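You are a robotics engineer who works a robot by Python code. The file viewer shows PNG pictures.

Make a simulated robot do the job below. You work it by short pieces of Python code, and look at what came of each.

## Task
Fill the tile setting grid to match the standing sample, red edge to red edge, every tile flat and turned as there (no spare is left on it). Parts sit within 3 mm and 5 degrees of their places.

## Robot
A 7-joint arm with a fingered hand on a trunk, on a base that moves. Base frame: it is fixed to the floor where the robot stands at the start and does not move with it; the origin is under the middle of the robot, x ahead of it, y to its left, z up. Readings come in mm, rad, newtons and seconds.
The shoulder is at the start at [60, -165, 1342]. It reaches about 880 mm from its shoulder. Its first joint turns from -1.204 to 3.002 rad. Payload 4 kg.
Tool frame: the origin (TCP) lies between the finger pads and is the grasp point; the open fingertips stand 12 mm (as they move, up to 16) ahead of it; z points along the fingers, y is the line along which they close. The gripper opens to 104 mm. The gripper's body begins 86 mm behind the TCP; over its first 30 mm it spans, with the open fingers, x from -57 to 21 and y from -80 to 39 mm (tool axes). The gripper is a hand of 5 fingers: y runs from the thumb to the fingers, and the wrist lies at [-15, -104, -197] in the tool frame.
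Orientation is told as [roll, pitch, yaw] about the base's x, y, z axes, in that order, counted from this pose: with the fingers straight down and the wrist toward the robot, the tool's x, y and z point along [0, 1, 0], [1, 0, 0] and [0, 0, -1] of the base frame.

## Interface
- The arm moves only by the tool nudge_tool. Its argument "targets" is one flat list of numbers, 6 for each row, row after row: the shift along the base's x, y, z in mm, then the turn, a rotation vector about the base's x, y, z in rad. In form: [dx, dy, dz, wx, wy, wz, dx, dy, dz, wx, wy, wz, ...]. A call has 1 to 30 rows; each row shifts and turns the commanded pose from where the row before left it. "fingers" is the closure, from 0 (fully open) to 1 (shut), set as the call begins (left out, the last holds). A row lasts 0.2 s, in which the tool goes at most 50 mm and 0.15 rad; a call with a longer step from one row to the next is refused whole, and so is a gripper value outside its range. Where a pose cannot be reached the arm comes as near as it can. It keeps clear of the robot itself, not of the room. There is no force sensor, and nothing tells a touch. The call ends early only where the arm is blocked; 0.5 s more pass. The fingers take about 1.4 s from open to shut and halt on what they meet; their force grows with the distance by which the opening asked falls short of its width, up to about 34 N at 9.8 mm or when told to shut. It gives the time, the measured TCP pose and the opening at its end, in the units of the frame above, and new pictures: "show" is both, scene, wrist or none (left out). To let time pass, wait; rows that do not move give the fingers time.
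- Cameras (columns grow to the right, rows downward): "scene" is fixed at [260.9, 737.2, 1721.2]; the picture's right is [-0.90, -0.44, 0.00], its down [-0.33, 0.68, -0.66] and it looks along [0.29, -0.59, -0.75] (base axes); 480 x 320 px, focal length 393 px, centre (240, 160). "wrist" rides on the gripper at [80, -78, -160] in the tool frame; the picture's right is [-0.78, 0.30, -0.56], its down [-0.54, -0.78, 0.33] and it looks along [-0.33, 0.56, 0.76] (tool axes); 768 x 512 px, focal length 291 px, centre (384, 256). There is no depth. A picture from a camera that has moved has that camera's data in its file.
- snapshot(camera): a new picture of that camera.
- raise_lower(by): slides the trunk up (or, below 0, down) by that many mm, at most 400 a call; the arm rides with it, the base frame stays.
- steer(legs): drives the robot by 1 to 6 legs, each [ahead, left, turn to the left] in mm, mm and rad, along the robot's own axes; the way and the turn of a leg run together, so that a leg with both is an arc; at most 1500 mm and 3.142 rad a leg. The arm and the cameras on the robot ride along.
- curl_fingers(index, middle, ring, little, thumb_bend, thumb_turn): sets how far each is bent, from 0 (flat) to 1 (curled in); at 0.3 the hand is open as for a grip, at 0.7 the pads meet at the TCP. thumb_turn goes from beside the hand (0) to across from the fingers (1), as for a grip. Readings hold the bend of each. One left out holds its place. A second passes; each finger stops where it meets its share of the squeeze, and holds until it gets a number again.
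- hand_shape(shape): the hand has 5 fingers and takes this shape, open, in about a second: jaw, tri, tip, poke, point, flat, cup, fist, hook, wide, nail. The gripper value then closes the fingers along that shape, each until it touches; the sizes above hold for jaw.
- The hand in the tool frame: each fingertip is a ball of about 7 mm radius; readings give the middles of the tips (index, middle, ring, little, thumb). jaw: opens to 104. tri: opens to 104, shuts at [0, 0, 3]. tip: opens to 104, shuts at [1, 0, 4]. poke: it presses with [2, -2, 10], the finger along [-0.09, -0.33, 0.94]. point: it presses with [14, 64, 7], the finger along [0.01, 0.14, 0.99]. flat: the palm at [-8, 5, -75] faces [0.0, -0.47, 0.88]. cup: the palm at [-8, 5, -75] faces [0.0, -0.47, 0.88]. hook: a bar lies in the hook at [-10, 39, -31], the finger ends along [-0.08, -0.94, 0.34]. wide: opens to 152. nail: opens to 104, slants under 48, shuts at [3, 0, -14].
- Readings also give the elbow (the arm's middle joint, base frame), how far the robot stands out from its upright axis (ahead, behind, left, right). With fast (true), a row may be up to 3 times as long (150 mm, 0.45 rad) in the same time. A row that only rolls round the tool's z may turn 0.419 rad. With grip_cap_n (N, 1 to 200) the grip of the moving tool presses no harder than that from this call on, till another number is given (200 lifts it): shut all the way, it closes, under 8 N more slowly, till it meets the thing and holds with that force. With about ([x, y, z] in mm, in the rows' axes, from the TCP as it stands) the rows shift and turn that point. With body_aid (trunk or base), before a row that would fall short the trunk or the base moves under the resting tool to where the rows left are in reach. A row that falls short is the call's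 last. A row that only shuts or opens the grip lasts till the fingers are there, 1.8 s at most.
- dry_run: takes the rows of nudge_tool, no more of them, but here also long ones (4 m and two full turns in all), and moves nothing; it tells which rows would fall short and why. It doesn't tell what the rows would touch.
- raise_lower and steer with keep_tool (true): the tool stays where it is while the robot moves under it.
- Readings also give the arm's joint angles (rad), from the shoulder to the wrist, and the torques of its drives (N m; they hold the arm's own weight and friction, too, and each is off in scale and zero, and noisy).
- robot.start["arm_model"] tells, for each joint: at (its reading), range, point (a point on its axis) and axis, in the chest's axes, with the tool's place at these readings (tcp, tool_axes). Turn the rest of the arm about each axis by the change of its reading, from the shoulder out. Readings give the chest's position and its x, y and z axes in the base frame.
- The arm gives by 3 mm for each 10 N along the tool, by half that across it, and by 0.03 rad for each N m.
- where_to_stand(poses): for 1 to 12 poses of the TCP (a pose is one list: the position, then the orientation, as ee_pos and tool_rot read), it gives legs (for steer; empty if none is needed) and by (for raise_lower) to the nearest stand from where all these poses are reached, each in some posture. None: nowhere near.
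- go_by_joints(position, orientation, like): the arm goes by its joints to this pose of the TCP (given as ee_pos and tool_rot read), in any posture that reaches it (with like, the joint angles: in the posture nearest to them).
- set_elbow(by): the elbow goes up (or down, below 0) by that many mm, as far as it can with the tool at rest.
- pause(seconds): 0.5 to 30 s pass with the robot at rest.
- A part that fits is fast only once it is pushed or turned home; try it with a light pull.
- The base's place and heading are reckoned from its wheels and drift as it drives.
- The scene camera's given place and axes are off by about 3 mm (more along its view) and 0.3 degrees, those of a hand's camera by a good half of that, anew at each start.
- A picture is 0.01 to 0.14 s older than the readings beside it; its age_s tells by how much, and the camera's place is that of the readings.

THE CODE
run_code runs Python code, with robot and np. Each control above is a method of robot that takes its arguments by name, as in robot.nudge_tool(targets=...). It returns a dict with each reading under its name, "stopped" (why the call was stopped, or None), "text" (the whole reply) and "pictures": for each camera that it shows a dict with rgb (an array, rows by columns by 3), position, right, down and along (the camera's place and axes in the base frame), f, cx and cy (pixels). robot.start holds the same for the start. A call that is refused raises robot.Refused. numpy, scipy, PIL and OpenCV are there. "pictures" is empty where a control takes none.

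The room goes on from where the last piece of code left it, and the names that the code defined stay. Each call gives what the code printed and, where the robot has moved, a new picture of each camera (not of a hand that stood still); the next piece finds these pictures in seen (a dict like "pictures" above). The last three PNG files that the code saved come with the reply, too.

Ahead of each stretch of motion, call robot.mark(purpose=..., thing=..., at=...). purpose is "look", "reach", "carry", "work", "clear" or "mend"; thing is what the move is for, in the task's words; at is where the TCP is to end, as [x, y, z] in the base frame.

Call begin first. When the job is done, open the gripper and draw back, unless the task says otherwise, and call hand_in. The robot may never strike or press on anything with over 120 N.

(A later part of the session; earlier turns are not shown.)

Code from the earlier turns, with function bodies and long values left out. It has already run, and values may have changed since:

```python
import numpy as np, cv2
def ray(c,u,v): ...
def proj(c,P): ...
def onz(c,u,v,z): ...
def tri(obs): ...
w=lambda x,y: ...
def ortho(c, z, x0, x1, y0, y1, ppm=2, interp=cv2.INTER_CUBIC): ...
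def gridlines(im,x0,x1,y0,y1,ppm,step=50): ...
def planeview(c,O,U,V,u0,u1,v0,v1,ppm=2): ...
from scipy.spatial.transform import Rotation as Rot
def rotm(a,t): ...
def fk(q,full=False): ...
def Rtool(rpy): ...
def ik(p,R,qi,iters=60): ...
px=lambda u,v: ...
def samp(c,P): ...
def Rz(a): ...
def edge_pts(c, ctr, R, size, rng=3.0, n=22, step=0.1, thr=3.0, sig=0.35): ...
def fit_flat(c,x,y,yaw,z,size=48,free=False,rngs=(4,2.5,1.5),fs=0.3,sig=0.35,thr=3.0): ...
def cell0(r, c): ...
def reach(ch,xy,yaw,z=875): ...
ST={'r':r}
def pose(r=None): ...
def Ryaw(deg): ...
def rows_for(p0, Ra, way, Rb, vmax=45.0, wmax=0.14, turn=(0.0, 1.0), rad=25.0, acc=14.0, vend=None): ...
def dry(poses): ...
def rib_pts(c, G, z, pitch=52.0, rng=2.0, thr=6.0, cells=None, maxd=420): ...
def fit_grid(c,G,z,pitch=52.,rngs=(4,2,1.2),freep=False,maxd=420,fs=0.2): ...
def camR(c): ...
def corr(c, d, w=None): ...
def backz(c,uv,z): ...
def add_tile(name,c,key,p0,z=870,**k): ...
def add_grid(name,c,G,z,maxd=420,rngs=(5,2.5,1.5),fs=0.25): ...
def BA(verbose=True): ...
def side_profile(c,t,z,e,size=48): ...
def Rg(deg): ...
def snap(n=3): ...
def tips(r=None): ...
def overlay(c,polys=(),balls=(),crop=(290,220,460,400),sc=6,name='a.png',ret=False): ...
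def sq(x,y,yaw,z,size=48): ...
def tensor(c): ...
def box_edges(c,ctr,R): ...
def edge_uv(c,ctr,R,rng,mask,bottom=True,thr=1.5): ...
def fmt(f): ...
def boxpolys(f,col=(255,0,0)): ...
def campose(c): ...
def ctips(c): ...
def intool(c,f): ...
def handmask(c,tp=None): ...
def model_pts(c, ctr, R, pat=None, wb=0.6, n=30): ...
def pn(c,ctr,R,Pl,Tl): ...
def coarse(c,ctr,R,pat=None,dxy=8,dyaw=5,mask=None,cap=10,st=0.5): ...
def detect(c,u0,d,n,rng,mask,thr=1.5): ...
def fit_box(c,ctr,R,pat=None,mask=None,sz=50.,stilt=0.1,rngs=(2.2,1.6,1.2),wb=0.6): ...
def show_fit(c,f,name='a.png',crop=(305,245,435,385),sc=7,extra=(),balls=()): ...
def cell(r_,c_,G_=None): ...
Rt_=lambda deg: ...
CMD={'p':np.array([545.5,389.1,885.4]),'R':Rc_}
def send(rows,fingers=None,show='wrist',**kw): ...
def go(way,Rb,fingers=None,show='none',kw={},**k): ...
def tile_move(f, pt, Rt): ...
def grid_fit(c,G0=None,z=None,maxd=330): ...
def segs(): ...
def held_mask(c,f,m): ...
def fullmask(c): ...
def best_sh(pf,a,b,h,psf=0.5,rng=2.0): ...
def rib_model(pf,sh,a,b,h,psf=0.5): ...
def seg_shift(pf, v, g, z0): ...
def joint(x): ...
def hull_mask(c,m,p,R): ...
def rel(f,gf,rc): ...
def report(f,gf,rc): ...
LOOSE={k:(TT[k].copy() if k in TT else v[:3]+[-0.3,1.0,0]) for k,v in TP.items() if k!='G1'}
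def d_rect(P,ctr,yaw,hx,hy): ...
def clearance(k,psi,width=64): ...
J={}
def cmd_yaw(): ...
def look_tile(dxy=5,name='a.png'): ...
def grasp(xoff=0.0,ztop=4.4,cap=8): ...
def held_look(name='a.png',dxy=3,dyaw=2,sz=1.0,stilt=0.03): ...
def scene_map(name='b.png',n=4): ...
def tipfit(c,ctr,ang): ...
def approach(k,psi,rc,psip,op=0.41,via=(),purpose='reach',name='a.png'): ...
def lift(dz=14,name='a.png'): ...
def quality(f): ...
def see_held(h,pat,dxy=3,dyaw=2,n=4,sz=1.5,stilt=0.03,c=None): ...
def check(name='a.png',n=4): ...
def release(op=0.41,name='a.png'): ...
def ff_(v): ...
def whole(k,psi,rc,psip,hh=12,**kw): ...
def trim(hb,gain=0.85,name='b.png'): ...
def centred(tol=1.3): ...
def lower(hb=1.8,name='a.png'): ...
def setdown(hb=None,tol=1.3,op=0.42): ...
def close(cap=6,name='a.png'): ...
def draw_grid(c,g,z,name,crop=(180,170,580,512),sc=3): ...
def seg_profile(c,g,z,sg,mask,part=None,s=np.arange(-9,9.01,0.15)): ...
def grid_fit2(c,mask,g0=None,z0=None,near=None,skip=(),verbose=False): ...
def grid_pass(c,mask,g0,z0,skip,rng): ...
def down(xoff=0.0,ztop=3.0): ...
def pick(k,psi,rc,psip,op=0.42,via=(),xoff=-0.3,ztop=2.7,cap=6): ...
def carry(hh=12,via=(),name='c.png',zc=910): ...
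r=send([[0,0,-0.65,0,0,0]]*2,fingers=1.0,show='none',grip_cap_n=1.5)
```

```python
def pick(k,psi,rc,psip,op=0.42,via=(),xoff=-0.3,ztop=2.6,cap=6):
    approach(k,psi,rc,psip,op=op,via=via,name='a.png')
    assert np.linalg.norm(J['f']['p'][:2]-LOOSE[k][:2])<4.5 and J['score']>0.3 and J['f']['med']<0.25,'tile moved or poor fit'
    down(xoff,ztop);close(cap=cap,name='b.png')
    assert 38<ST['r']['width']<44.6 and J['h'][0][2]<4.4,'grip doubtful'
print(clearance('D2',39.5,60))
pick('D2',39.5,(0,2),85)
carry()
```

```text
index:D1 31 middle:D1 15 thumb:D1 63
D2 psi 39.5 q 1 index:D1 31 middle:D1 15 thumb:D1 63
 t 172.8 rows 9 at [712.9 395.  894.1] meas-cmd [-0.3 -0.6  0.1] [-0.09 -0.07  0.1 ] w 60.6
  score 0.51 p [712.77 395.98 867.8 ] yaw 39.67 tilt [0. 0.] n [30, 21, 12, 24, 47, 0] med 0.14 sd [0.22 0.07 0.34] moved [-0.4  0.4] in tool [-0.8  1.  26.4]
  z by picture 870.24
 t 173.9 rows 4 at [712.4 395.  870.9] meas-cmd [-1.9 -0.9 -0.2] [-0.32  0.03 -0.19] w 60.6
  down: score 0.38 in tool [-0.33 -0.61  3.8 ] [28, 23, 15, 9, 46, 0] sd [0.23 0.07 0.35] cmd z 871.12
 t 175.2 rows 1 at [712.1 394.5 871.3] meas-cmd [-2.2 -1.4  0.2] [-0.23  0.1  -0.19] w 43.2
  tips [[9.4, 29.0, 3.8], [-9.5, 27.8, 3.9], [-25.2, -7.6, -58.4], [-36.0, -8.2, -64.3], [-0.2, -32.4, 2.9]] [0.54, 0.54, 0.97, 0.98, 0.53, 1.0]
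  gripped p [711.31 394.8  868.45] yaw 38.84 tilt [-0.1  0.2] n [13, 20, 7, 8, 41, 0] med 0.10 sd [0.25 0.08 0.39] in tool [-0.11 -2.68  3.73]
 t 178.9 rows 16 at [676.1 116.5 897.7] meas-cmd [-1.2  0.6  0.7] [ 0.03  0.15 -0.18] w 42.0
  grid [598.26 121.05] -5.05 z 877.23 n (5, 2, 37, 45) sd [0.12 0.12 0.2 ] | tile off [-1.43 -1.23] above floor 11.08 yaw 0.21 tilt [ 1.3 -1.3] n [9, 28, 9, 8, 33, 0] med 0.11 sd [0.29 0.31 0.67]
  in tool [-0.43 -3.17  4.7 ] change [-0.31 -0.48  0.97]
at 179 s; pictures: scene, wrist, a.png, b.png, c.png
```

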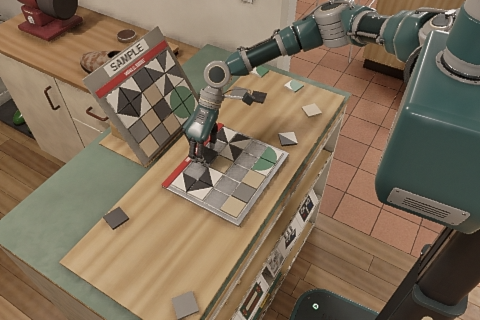

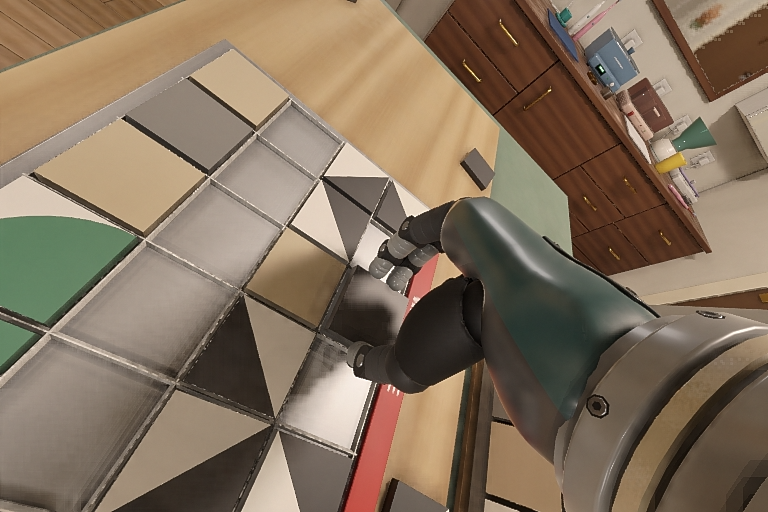

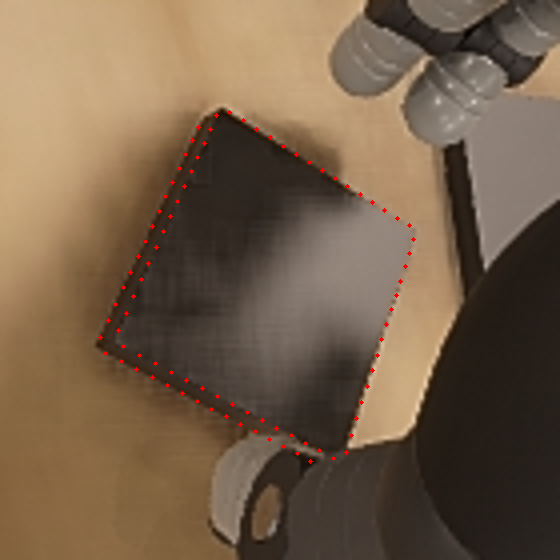

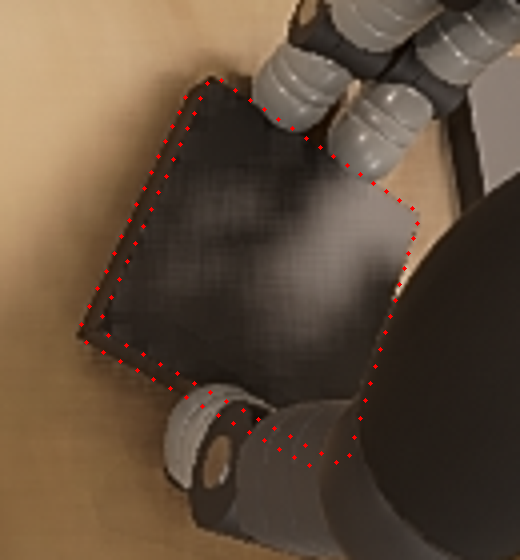

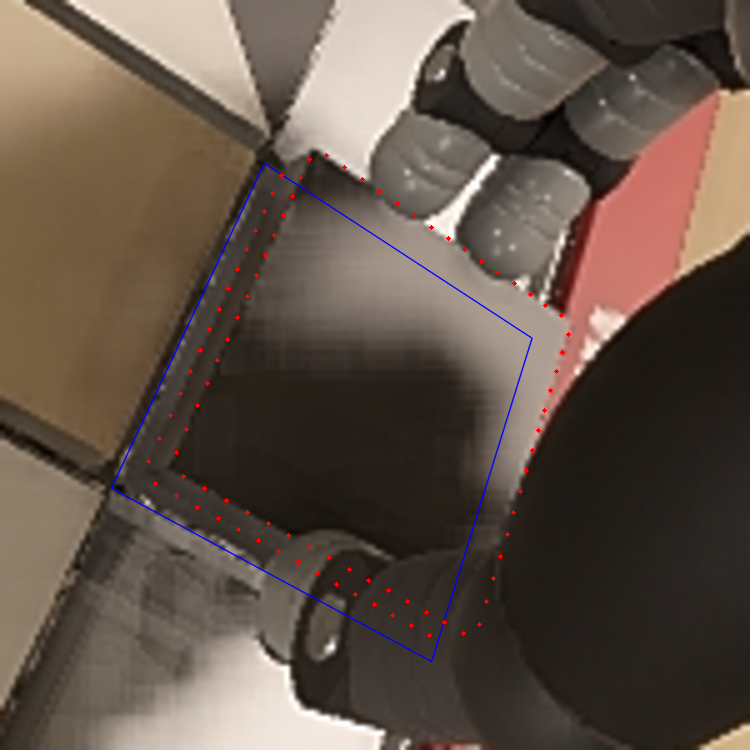

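```python
setdown()
```

```text
delta [ 1.48  1.16 -8.1 ] [-0.25 -0.23  0.  ]
 t 179.8 rows 3 at [676.  114.8 888.8] meas-cmd [-2.8 -2.3 -0.1] [-0.02  0.23 -0.18] w 42.0
  grid [599.2 119.8] -5.04 z 875.72 n (5, 2, 38, 46) sd [0.12 0.11 0.19] | tile off [-0.13  0.67] above floor 3.45 yaw 0.15 tilt [ 1.2 -1.4] n [8, 26, 10, 3, 28, 0] med 0.11 sd [0.22 0.24 0.53]
  in tool [-0.46 -3.15  4.69] change [-0.03  0.02 -0.01]
 t 181.1 rows 1 at [676.1 115.  889.1] meas-cmd [-2.7 -2.1  0.2] [-0.02  0.23 -0.18] w 60.8
  tips [[8.0, 37.1, 3.6], [-8.1, 37.2, 4.8], [-0.1, -38.9, 2.6]]
  seated fit: off [-0.28 -0.21] yaw -0.14 med 0.16 [27, 22, 15, 13, 0, 0] [0.05, 0.09, 0.06, 0.15, None, None] grid n (5, 2, 37, 45)
at 181 s; pictures: scene, wrist, b.png, c.png
```

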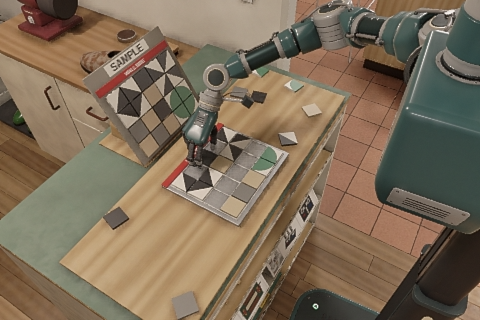

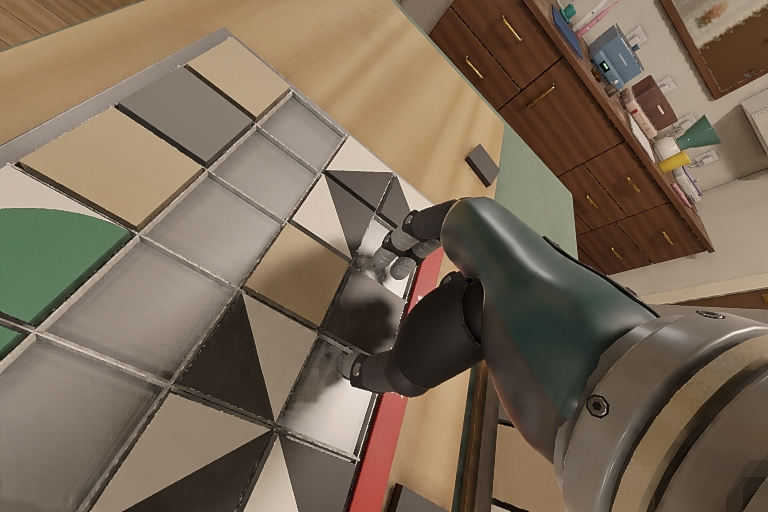

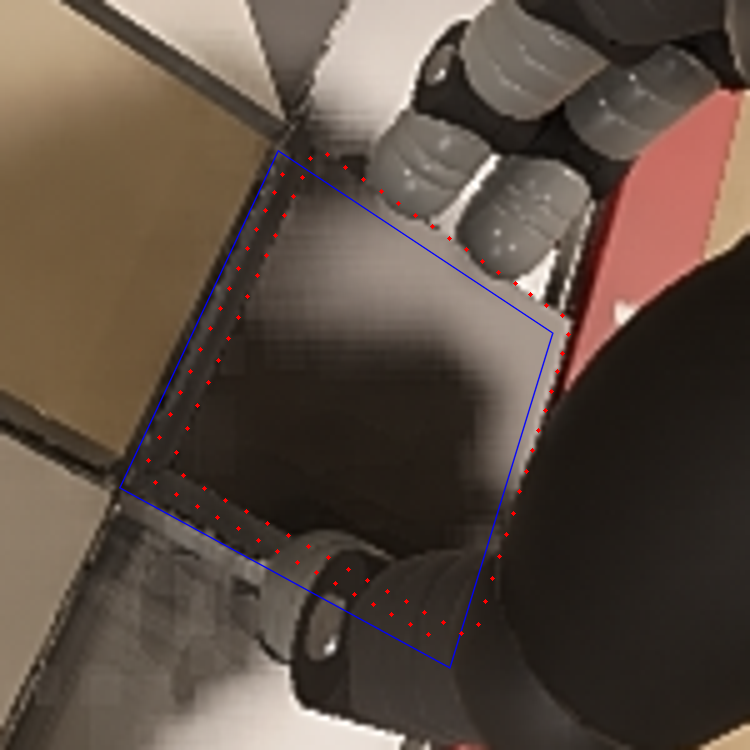

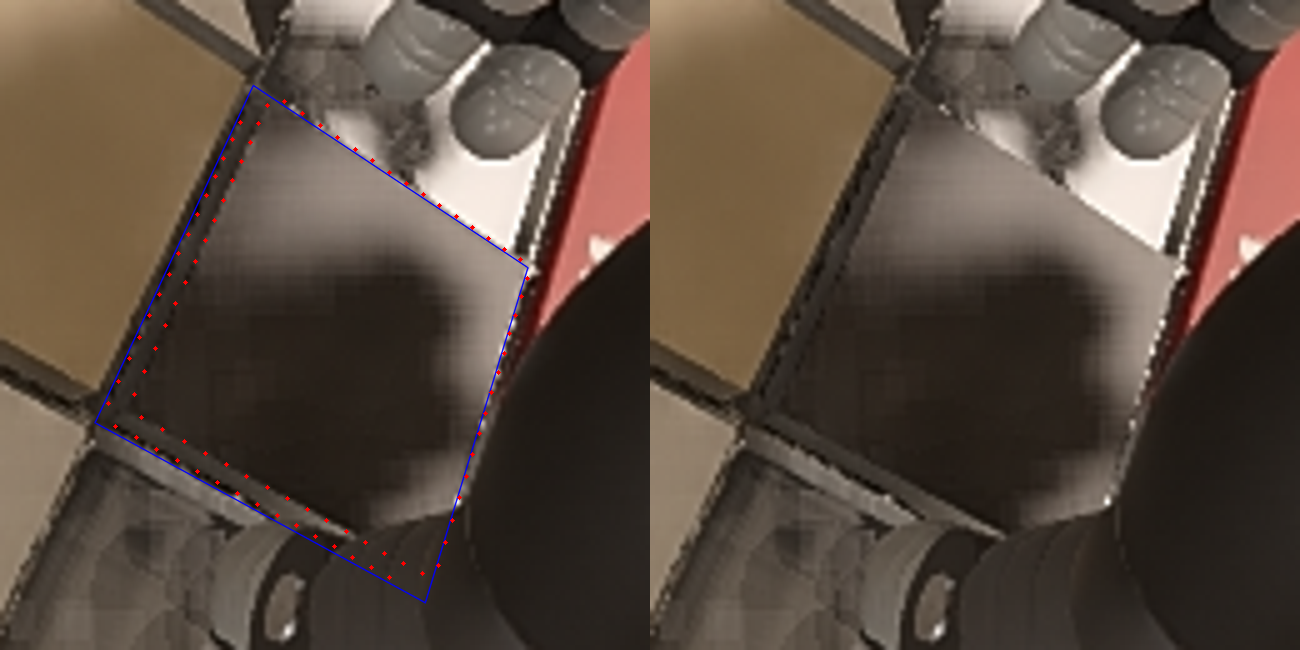

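```python
BIAS=np.array([2.0,-0.6,0.0])
pick('Y1',49,(2,0),85)
carry()
```

```text
Y1 psi 49.0 q 0 index:grid 255 middle:grid 244 thumb:grid 188
 t 184.8 rows 13 at [510.6 496.9 893.8] meas-cmd [-1.1 -1.7 -0.2] [ 0.05 -0.2  -0.05] w 60.8
  score 0.50 p [511.63 497.74 868.57] yaw -41.06 tilt [ 0. -0.] n [25, 29, 29, 15, 42, 0] med 0.12 sd [0.2  0.06 0.32] moved [-0.  -0.9] in tool [-1.9  0.5 26. ]
  z by picture 870.58
 t 185.9 rows 4 at [511.9 497.9 871.2] meas-cmd [-1.2 -0.3 -0.1] [-0.23 -0.18 -0.01] w 60.8
  down: score 0.44 in tool [ 0.11 -0.32  3.67] [11, 30, 26, 20, 47, 0] sd [0.2  0.07 0.32] cmd z 871.29
 t 186.6 rows 1 at [511.1 497.2 871.9] meas-cmd [-2.  -1.   0.6] [-0.32 -0.1  -0.01] w 49.9
  tips [[7.7, 29.4, 4.6], [-8.1, 28.9, 3.9], [-24.4, -7.3, -56.6], [-36.7, -8.1, -61.7], [-1.0, -35.7, 2.3]] [0.53, 0.53, 0.95, 0.96, 0.47, 1.0]
 t 187.5 rows 2 at [511.2 496.7 871.6] meas-cmd [-1.9 -1.5  0.3] [-0.29  0.1   0.05] w 42.5
  tips [[7.7, 25.0, 5.0], [-8.5, 24.3, 3.9], [-24.9, -6.6, -58.8], [-35.7, -8.2, -64.9], [0.1, -33.7, 2.6]] [0.56, 0.56, 0.98, 0.99, 0.52, 1.0]
  gripped p [508.54 493.51 869.13] yaw -40.72 tilt [ 0.1 -0.1] n [6, 9, 24, 9, 35, 0] med 0.19 sd [0.26 0.1  0.42] in tool [-0.41 -5.25  3.41]
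 t 191.8 rows 16 at [581.4 230.9 897.7] meas-cmd [-2.  -0.6  0.7] [ 0.24 -0.08 -0.08] w 42.3
  grid [598.84 119.32] -4.99 z 876.84 n (1, 5, 18, 24) sd [0.16 0.08 0.28] | tile off [-0.46  1.08] above floor 12.83 yaw 1.11 tilt [ 0.3 -0.1] n [6, 9, 26, 6, 38, 0] med 0.11 sd [0.29 0.28 0.66]
  in tool [-1.08 -5.5   3.4 ] change [-0.66 -0.25 -0.01]
at 192 s; pictures: scene, wrist, a.png, b.png, c.png
```

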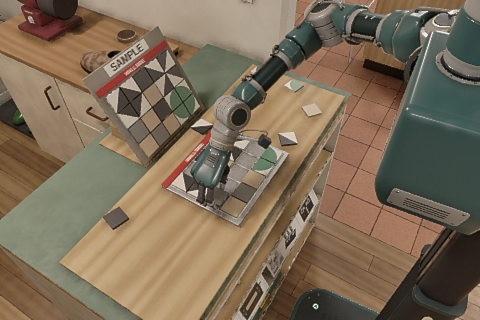

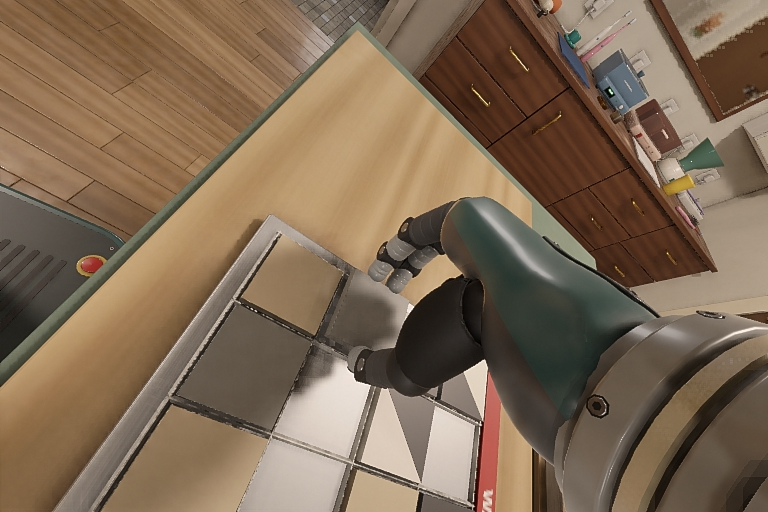

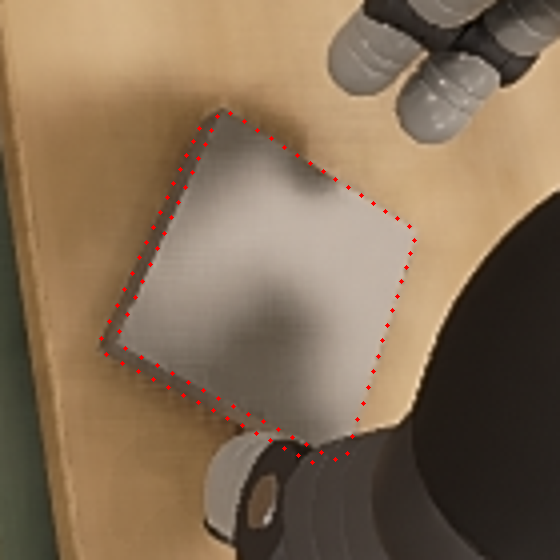

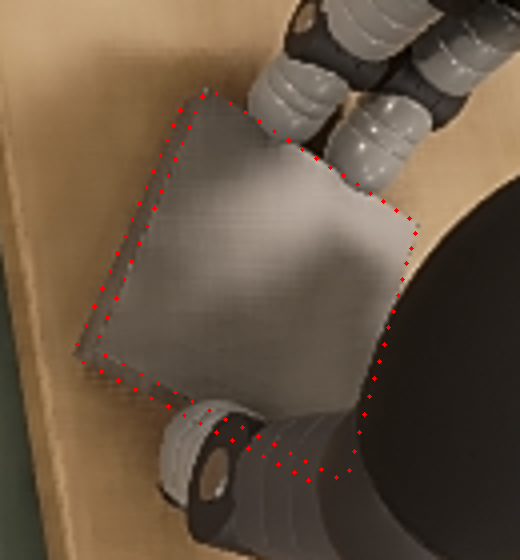

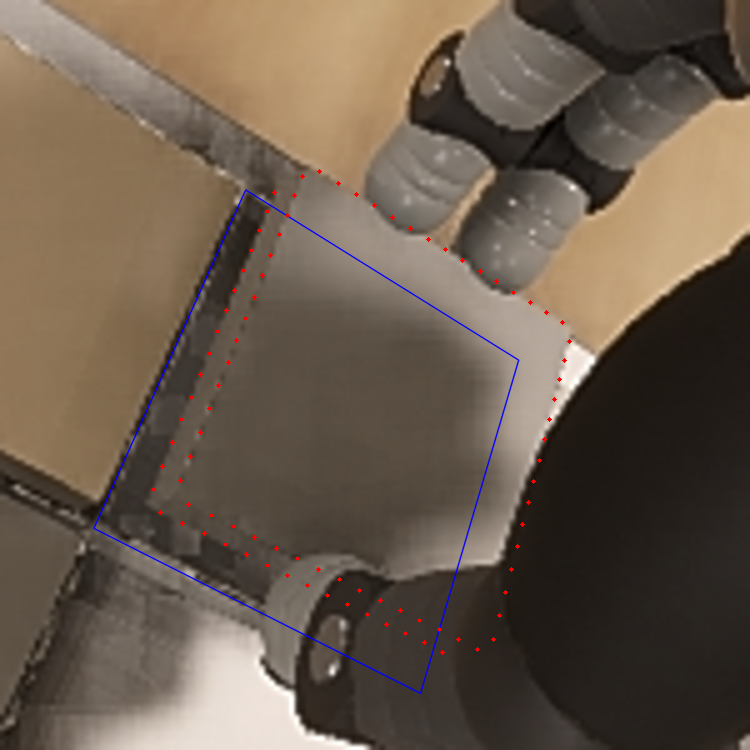

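```python
print(setdown())
def dryc(poses):
    p,Ra=CMD['p'],CMD['R'];rows=[]
    for q,yaw in poses:
        Rb=Ryaw(yaw);rows+=[*(np.array(q)-p),*Rot.from_matrix(Rb@Ra.T).as_rotvec()];p,Ra=np.array(q,float),Rb
    return robot.dry_run(targets=[float(x) for x in rows])['text'].split('fingertips')[0]
print('D1',dryc([([787,385,900],68.8),([787,385,871],68.8),([*cell(2,2),905],85),([*cell(2,2),888],85)]))
print('D3 -82',dryc([([620,0,912],0),([658,-209,895],-81.6),([658,-209,871],-81.6),([*cell(2,2),910],-95),([*cell(2,2),888],-95)]))
print('G4',dryc([([573,-317,895],-19),([573,-317,871],-19),([*cell(2,4),910],-95),([*cell(2,4),888],-95),([*cell(2,4),912],-95),([758,0,900],-101.7),([758,0,871],-101.7),([*cell(0,3),910],-95),([*cell(0,3),892],-95)]))
for k,ps in (('D3',-81.6),('D3',8.4),('D3',98),('G4',-19),('H5',-101.7),('H8',-55),('H8',35),('B4',-42),('G2',-11)):print(k,ps,clearance(k,ps,60))
```

```text
delta [ 0.47 -1.1  -9.13] [-0.   -0.   -1.11]
 t 192.8 rows 3 at [581.9 230.6 888. ] meas-cmd [-2.   0.2  0.2] [ 0.01 -0.    0.29] w 42.3
  grid [597.67 119.64] -4.97 z 876.23 n (1, 6, 17, 24) sd [0.16 0.08 0.27] | tile off [-0.27 -0.56] above floor 2.86 yaw -0.85 tilt [ 0.4 -1. ] n [6, 9, 29, 9, 21, 0] med 0.12 sd [0.23 0.21 0.5 ]
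  in tool [-0.44 -5.6   3.47] change [ 0.64 -0.11  0.07]
 t 194.3 rows 1 at [581.7 230.8 888.2] meas-cmd [-2.2  0.4  0.4] [ 0.01 -0.    0.29] w 59.7
  tips [[7.9, 36.7, 3.5], [-9.6, 36.8, 3.9], [1.2, -38.3, 3.5]]
  seated fit: off [-0.22 -0.23] yaw -0.28 med 0.10 [10, 28, 29, 11, 0, 0] [-0.07, -0.1, -0.01, -0.19, None, None] grid n (1, 5, 18, 24)
(array([-0.2210034 , -0.22996923]), np.float64(-0.28186043905805747))
D1 would fall short: row 2 (row 2: the arm is stretched; short by 22.0 mm and 0.0 rad; another posture of the arm reaches the last pose; with body_aid the robot looks for a place from which the rows are in reach)

D3 -82 every row is in reach

G4 every row is in reach

D3 -81.6 index:Y2 31 middle:Y2 48 thumb:Y2 39
D3 8.4 index:Y2 1 middle:Y2 1 thumb:Y2 74
D3 98 index:Y2 50 middle:Y2 33 thumb:Y2 38
G4 -19 index:G2 72 middle:G2 74 thumb:B4 67
H5 -101.7 index:grid 43 middle:grid 25 thumb:grid 41
H8 -55 index:grid 73 middle:B4 84 thumb:grid 19
H8 35 index:grid 19 middle:grid 33 thumb:grid 73
B4 -42 index:G4 59 middle:G4 61 thumb:H8 94
G2 -11 index:Y2 108 middle:Y2 125 thumb:G4 69
at 194 s; pictures: scene, wrist, b.png, c.png
```

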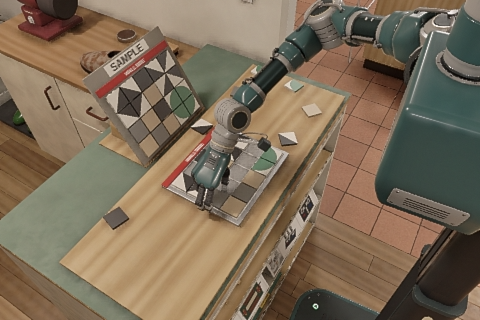

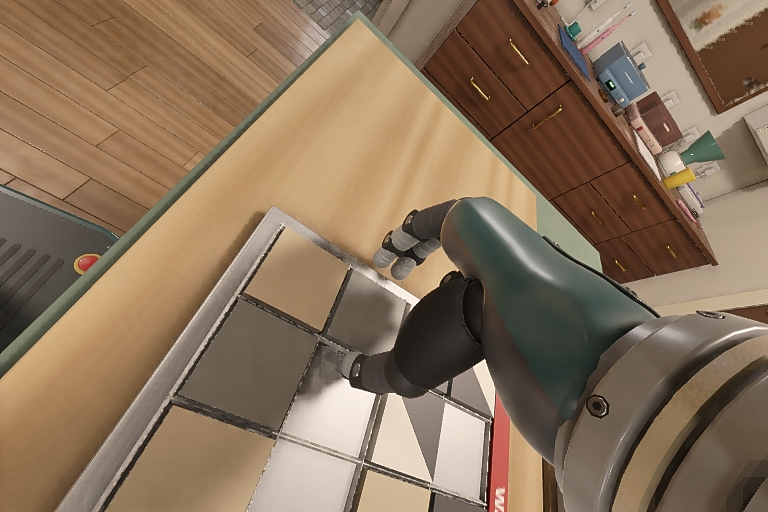

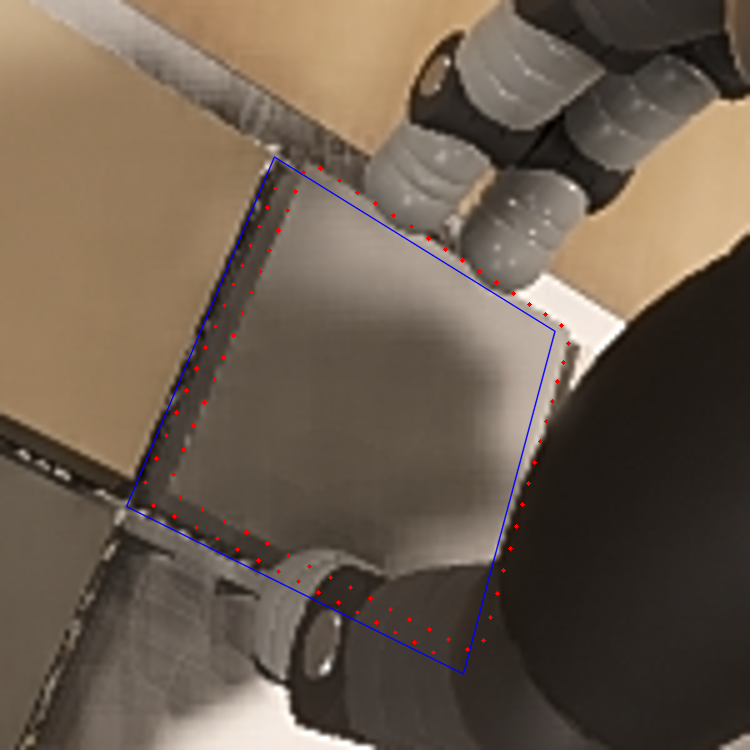

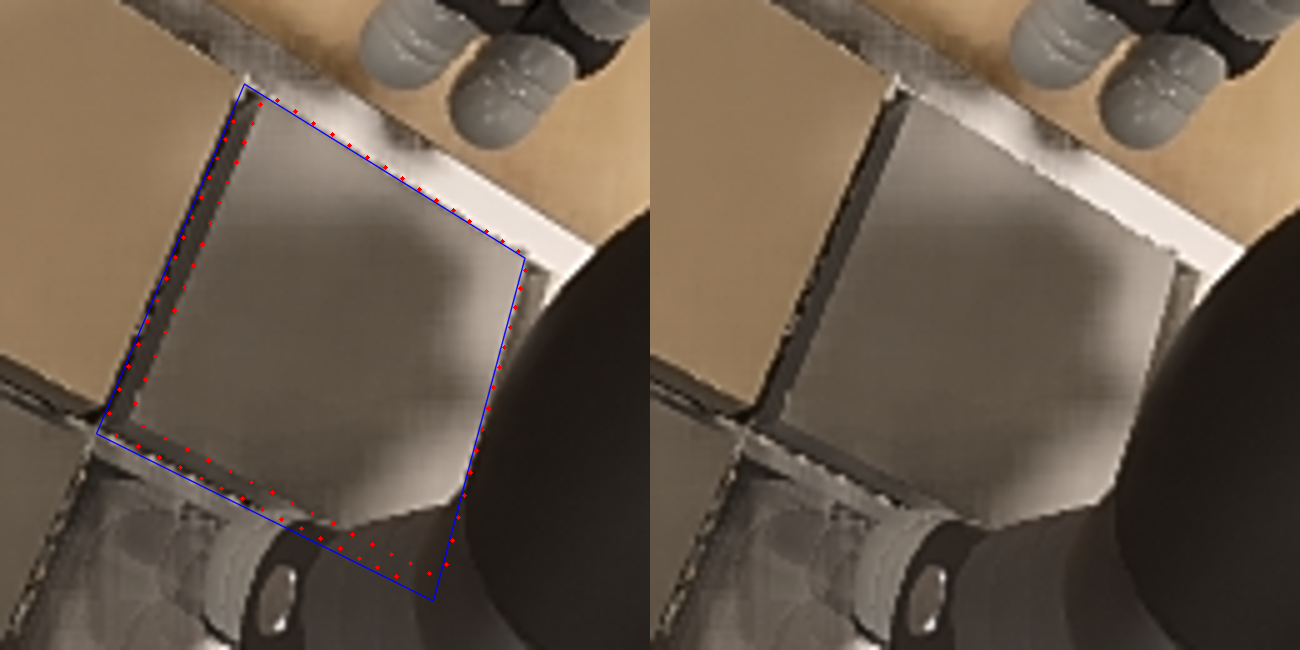

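```python
BIAS=np.array([1.5,-1.0,0.0])
pick('G4',-19,(2,4),-95)
carry(hh=13)
draw_grid(J['c'],J['gf']['g'],J['gf']['zf'](cell(2,4)),'a.png',crop=(0,100,520,512),sc=2);print(ST['r']['elbow'],ST['r']['joint angles'])
```

```text
G4 psi -18.9 q -1 index:G2 72 middle:G2 74 thumb:B4 67
 t 198.5 rows 18 at [ 573.5 -318.9  893.8] meas-cmd [ 0.6 -1.5 -0.2] [ 0.06 -0.02  0.12] w 59.7
  score 0.69 p [ 574.1  -315.21  868.32] yaw -19.08 tilt [-0.  0.] n [30, 26, 19, 25, 49, 30] med 0.06 sd [0.1  0.14 0.29] moved [1.2 2.2] in tool [ 2.7 -0.  25.1]
  z by picture 871.48
 t 199.7 rows 4 at [ 572.5 -316.3  872. ] meas-cmd [-1.4 -1.1  0.3] [0.07 0.04 0.41] w 59.8
  down: score 0.66 in tool [0.27 0.19 3.24] [30, 26, 21, 10, 46, 30] sd [0.11 0.16 0.29] cmd z 871.74
 t 200.4 rows 1 at [ 571.6 -316.1  871. ] meas-cmd [-2.3 -0.9 -0.7] [0.   0.18 0.4 ] w 48.4
  tips [[7.4, 28.8, 4.1], [-9.0, 29.6, 3.5], [-24.8, -7.2, -55.5], [-36.7, -8.4, -61.6], [-0.8, -33.8, 2.3]] [0.53, 0.53, 0.95, 0.96, 0.49, 1.0]
 t 201.3 rows 2 at [ 572.2 -316.4  871.6] meas-cmd [-1.7 -1.2 -0.1] [0.11 0.33 0.41] w 42.4
  tips [[9.3, 25.9, 3.6], [-8.1, 26.3, 4.5], [-25.2, -6.6, -59.8], [-34.8, -8.1, -65.5], [0.0, -32.9, 2.5]] [0.55, 0.56, 0.98, 0.99, 0.52, 1.0]
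  gripped p [ 567.3  -313.69  868.94] yaw -18.13 tilt [-0.3  0.1] n [11, 26, 9, 8, 41, 27] med 0.08 sd [0.14 0.2  0.39] in tool [ 0.53 -4.16  3.12]
 t 205.6 rows 19 at [561.6  15.  897.1] meas-cmd [-2.4  0.4 -0.5] [-0.06 -0.01  0.25] w 41.7
  grid [599.14 120.76] -4.91 z 876.68 n (1, 2, 21, 24) sd [0.19 0.15 0.33] | tile off [-0.95 -0.75] above floor 11.89 yaw -2.09 tilt [-2.  -0.4] n [8, 27, 10, 7, 40, 27] med 0.09 sd [0.26 0.27 0.63]
  in tool [ 1.26 -4.54  3.47] change [ 0.73 -0.38  0.36]
[393.3, -144.6, 1156.5] [0.831, 0.7, -1.377, 1.787, 0.7, -2.005, 2.712]
at 206 s; pictures: scene, wrist, b.png, c.png, a.png
```

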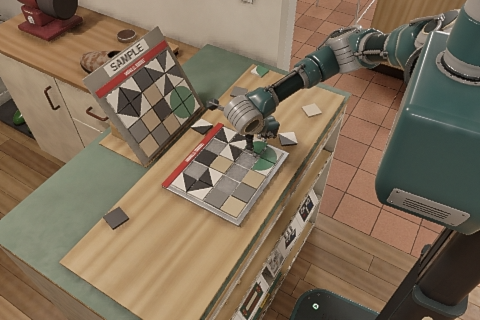

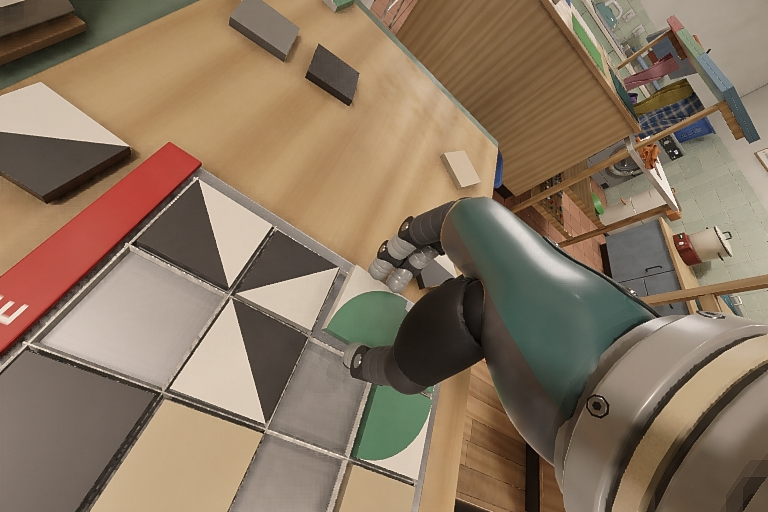

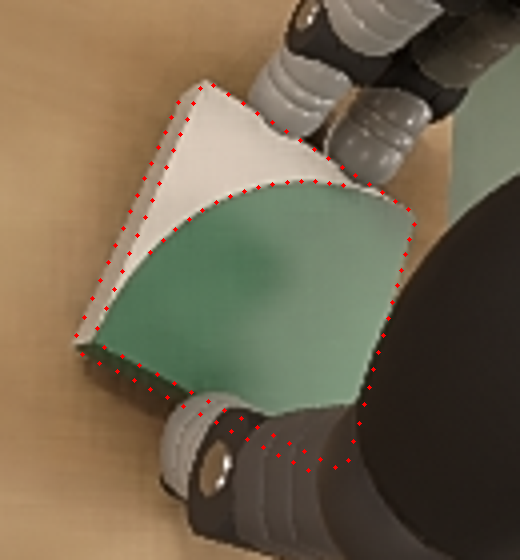

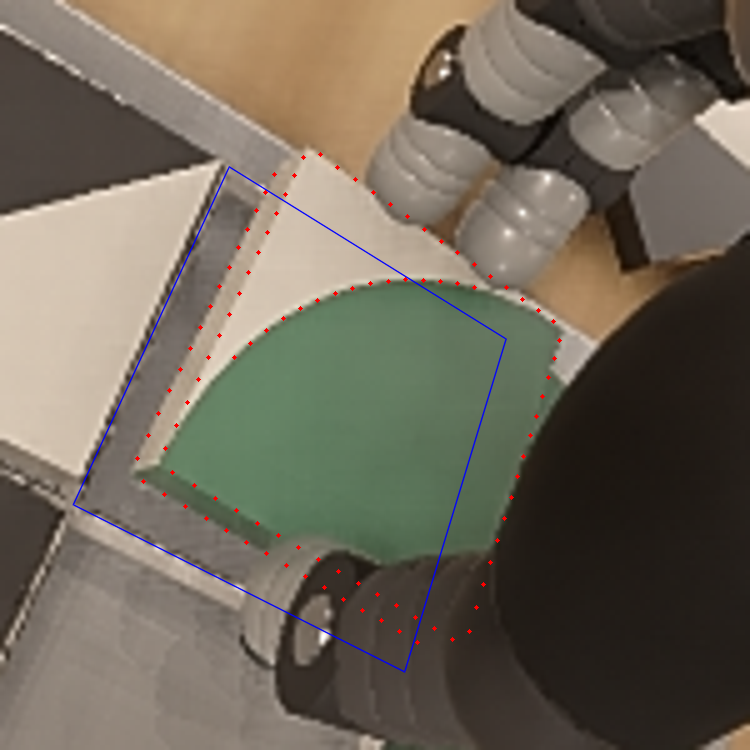

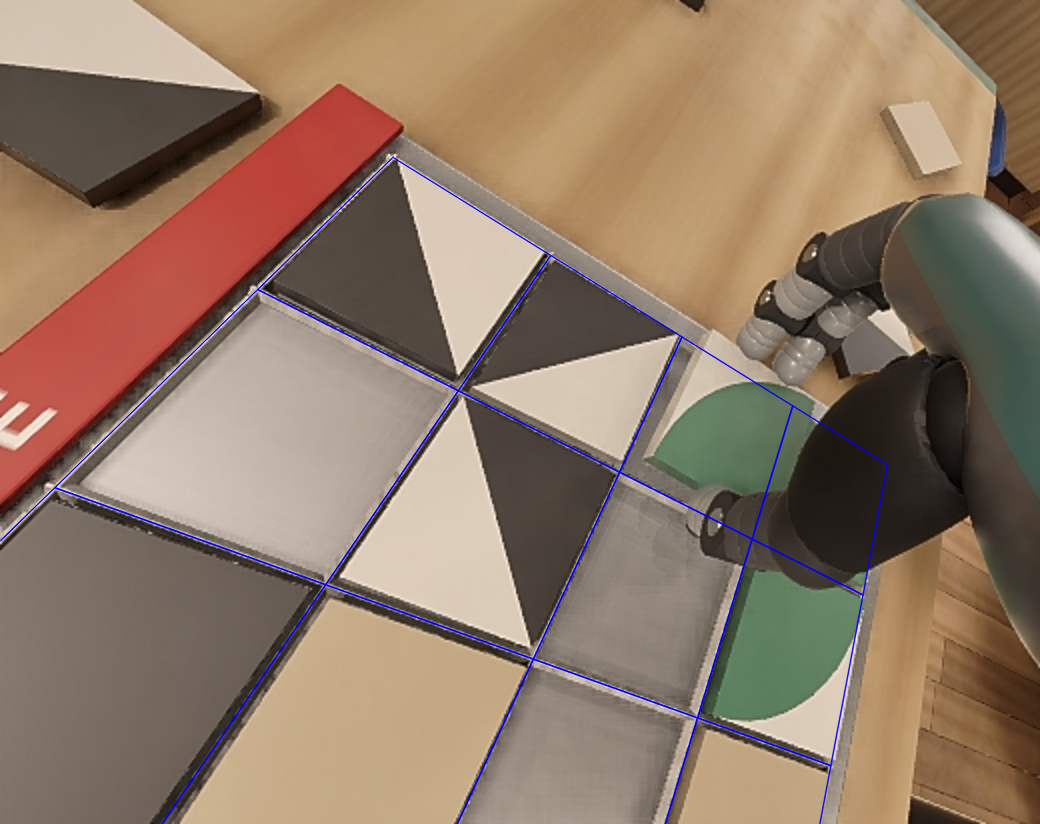

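```python
print(setdown());print(ST['r']['elbow'],ST['r']['joint angles'])
```

```text
delta [ 1.28  0.63 -8.24] [-0.11  0.53  2.1 ]
 t 206.5 rows 3 at [561.7  15.4 889.6] meas-cmd [-3.6  0.2  0.2] [-0.08 -0.01  0.21] w 41.5
  grid [599.7  120.07] -4.93 z 877.95 n (1, 3, 20, 25) sd [0.19 0.16 0.32] | tile off [-0.08 -0.04] above floor 4.55 yaw 1.13 tilt [-2.  -0.4] n [9, 27, 10, 1, 42, 27] med 0.10 sd [0.21 0.23 0.52]
  in tool [ 0.72 -4.48  3.64] change [-0.54  0.06  0.17]
 t 208.0 rows 1 at [561.7  15.5 889.9] meas-cmd [-3.6  0.3  0.5] [-0.03 -0.13  0.21] w 61.3
  tips [[7.9, 37.2, 3.7], [-8.8, 37.8, 3.5], [-0.3, -38.1, 2.3]]
  seated fit: off [-0.07  0.58] yaw -0.24 med 0.10 [25, 27, 14, 8, 0, 30] [-0.13, -0.05, -0.12, -0.2, None, 0.02] grid n (1, 3, 19, 24)
(array([-0.06559404,  0.57897722]), np.float64(-0.24032938561617812))
[392.4, -143.8, 1157.6] [0.831, 0.691, -1.393, 1.77, 0.682, -1.983, 2.677]
at 208 s; pictures: scene, wrist, b.png, c.png
```

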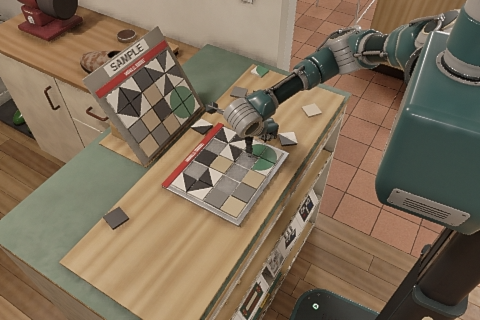

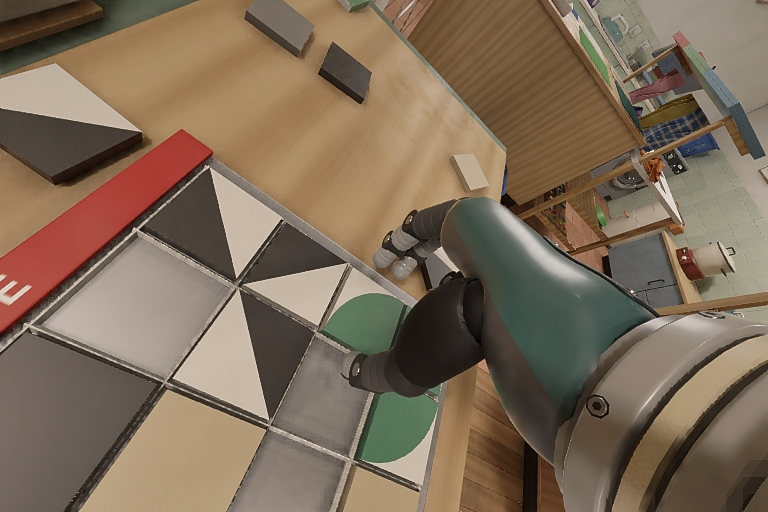

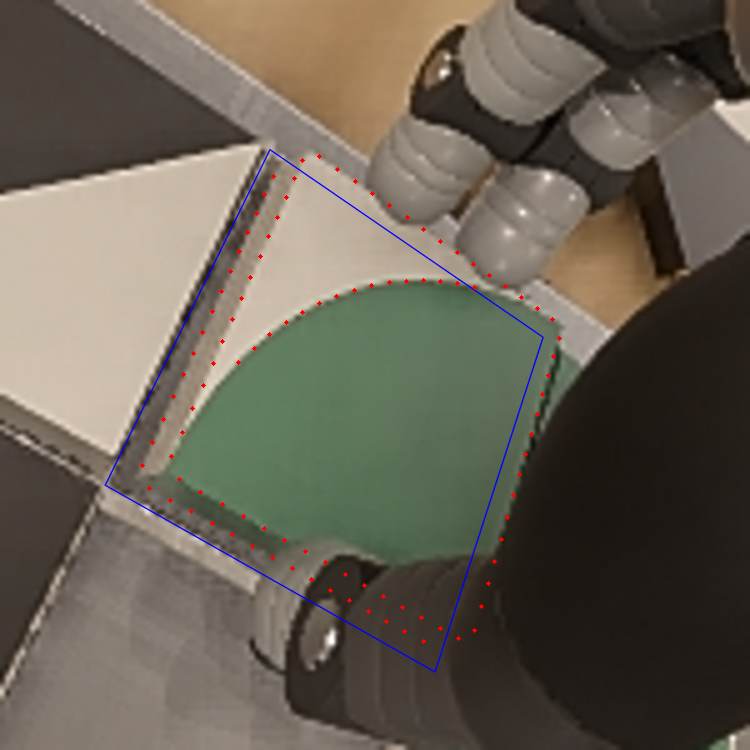

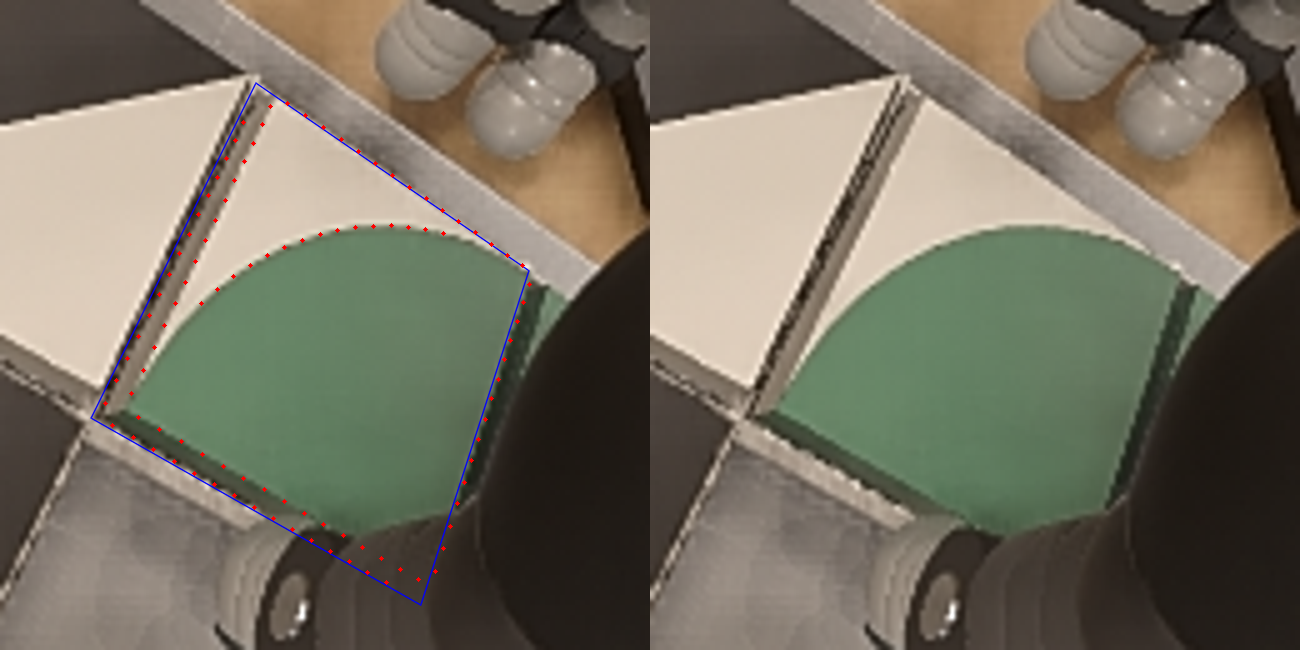

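```python
t_=dryc([([*cell(2,4),912],-95),([658,-209,910],-81.6),([658,-209,871],-81.6),([658,-209,910],-81.6),([*cell(2,2),910],-97),([*cell(2,2),887],-97)]);print(t_)
assert 'every row' in t_
pick('D3',-81.6,(2,2),-95)
carry(hh=13)
print(ST['r']['elbow'],ST['r']['joint angles'])
```

```text
every row is in reach

D3 psi -81.6 q 0 index:Y2 31 middle:Y2 48 thumb:Y2 39
 t 210.2 rows 9 at [ 655.4 -208.9  893.5] meas-cmd [-2.   0.3 -0.5] [0.34 0.05 0.16] w 61.3
  score 0.63 p [ 659.   -209.51  867.85] yaw 8.01 tilt [-0.1 -0. ] n [26, 18, 26, 30, 52, 0] med 0.17 sd [0.11 0.16 0.31] moved [ 1.6 -0.3] in tool [ 5.1  0.3 26.7]
  z by picture 869.87
 t 211.3 rows 4 at [ 660.3 -209.8  872.5] meas-cmd [-1.4 -0.8  1.4] [0.21 0.15 0.  ] w 61.4
  down: score 0.54 in tool [-0.04 -1.37  4.25] [28, 19, 10, 30, 49, 0] sd [0.12 0.17 0.3 ] cmd z 871.10
 t 212.0 rows 1 at [ 661.  -208.   872.2] meas-cmd [-0.7  1.   1.1] [0.28 0.04 0.  ] w 51.2
  tips [[8.4, 28.5, 4.4], [-8.6, 28.7, 4.3], [-24.7, -6.3, -54.9], [-36.2, -7.8, -62.3], [-0.2, -36.9, 2.9]] [0.53, 0.53, 0.95, 0.96, 0.48, 1.0]
 t 212.9 rows 2 at [ 660.8 -207.9  871.9] meas-cmd [-0.9  1.1  0.8] [0.28 0.04 0.  ] w 42.8
  tips [[8.9, 23.1, 4.6], [-8.8, 23.4, 2.8], [-25.1, -7.4, -58.2], [-36.2, -8.4, -64.5], [-0.2, -36.9, 2.9]] [0.58, 0.58, 0.97, 0.98, 0.52, 1.0]
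  gripped p [ 658.8  -201.05  868.22] yaw 8.80 tilt [-0.2  0.4] n [24, 7, 5, 11, 40, 0] med 0.20 sd [0.14 0.21 0.4 ] in tool [-0.8  -7.04  3.84]
 t 216.9 rows 18 at [572.4 114.7 898.3] meas-cmd [-1.6 -0.5 -0. ] [0.29 0.13 0.15] w 40.6
  grid [599.34 120.07] -5.03 z 877.56 n (1, 0, 37, 40) sd [0.13 0.15 0.23] | tile off [-1.41 -1.44] above floor 13.58 yaw 0.17 tilt [1.5 0. ] n [30, 8, 5, 10, 40, 0] med 0.10 sd [0.26 0.24 0.62]
  in tool [-0.48 -6.86  4.15] change [0.32 0.18 0.31]
[450.0, -70.4, 1168.6] [0.99, 0.445, -1.56, 1.651, 0.88, -2.012, 2.902]
at 217 s; pictures: scene, wrist, a.png, b.png, c.png
```

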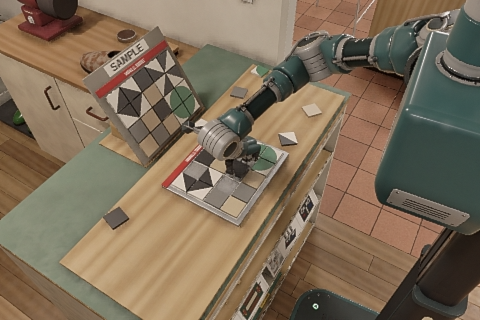

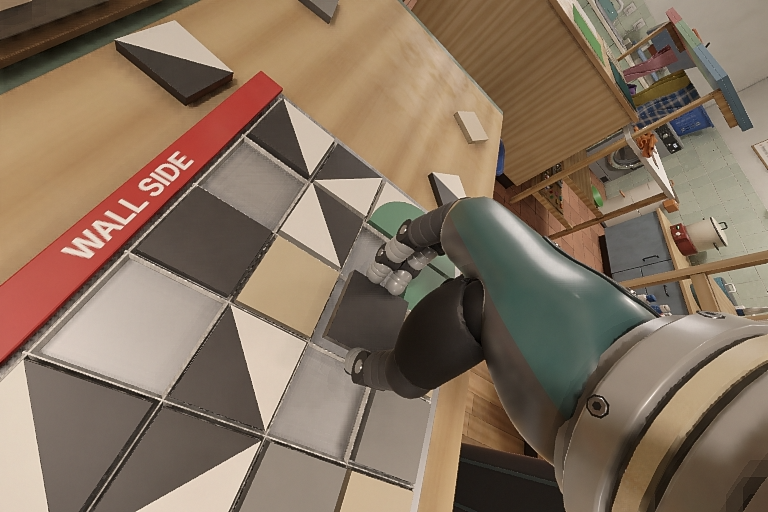

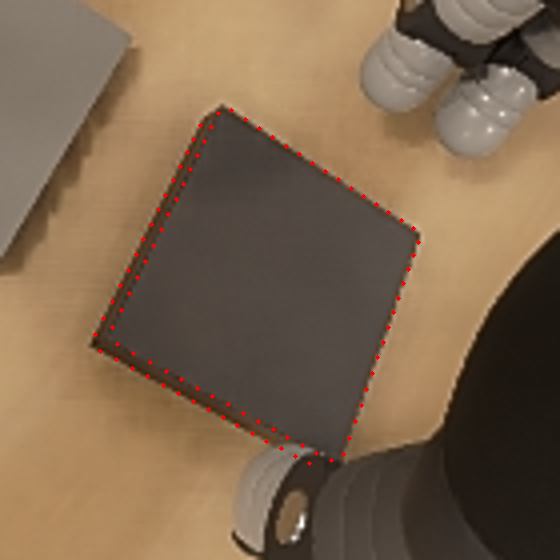

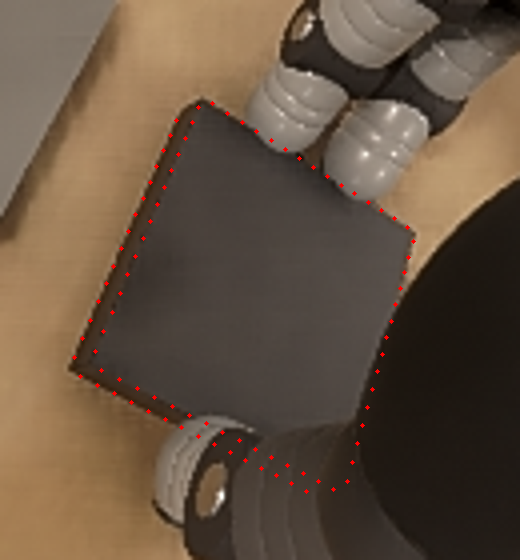

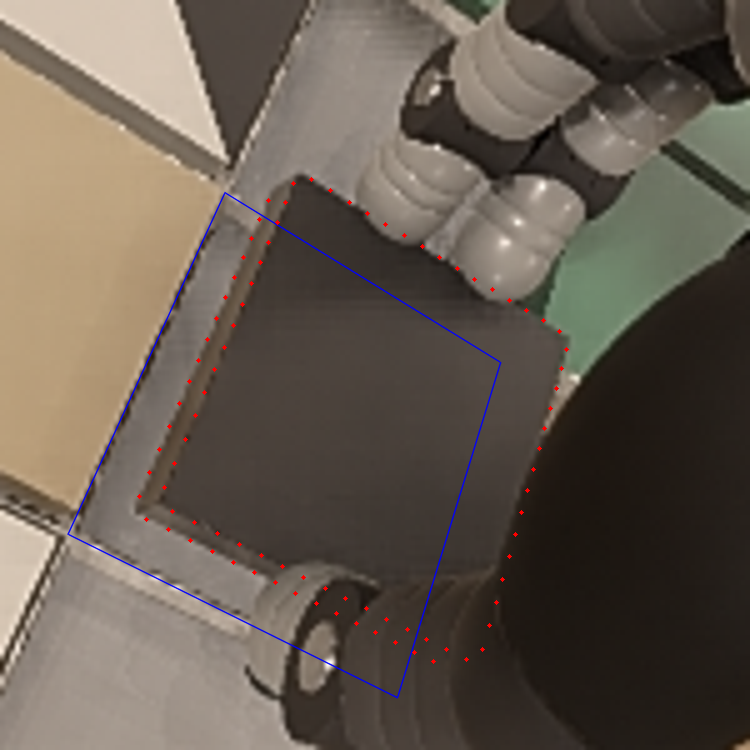

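```python
print(setdown(op=0.35));print(ST['r']['elbow'],ST['r']['joint angles'])
```

```text
delta [  1.53   1.31 -10.58] [ 0.   -0.02  0.  ]
 t 218.2 rows 4 at [572.5 117.5 887.9] meas-cmd [-3.   1.   0.1] [0.29 0.15 0.15] w 40.6
  grid [600.38 121.68] -5.00 z 876.83 n (0, 0, 36, 37) sd [0.13 0.15 0.21] | tile off [1.6  0.93] above floor 2.39 yaw 1.20 tilt [0.8 3.8] n [28, 7, 0, 11, 38, 0] med 0.15 sd [0.2  0.21 0.53]
  in tool [ 2.06 -8.16  3.75] change [ 2.54 -1.3  -0.4 ]
 t 218.8 rows 1 at [571.  116.4 886.4] meas-cmd [-3.1  0.6 -1.4] [-0.01  0.01  0.14] w 40.6
  grid [598.56 121.55] -4.91 z 876.93 n (0, 0, 35, 36) sd [0.13 0.15 0.22] | tile off [ 1.85 -0.06] above floor 2.51 yaw 1.34 tilt [-1.9  5.1] n [29, 10, 0, 9, 31, 0] med 0.11 sd [0.21 0.23 0.55]
  in tool [ 2.66 -8.46  3.55] change [ 0.59 -0.3  -0.19]
Traceback (most recent call last):
  File "code85", line 2, in <module>
    print(setdown(op=0.35));print(ST['r']['elbow'],ST['r']['joint angles'])
          ~~~~~~~^^^^^^^^^
  File "code60", line 19, in setdown
    assert centred(tol) and h<hb+1.8,'not centred'
           ^^^^^^^^^^^^^^^^^^^^^^^^^
AssertionError: not centred
at 219 s; pictures: scene, wrist, b.png
```

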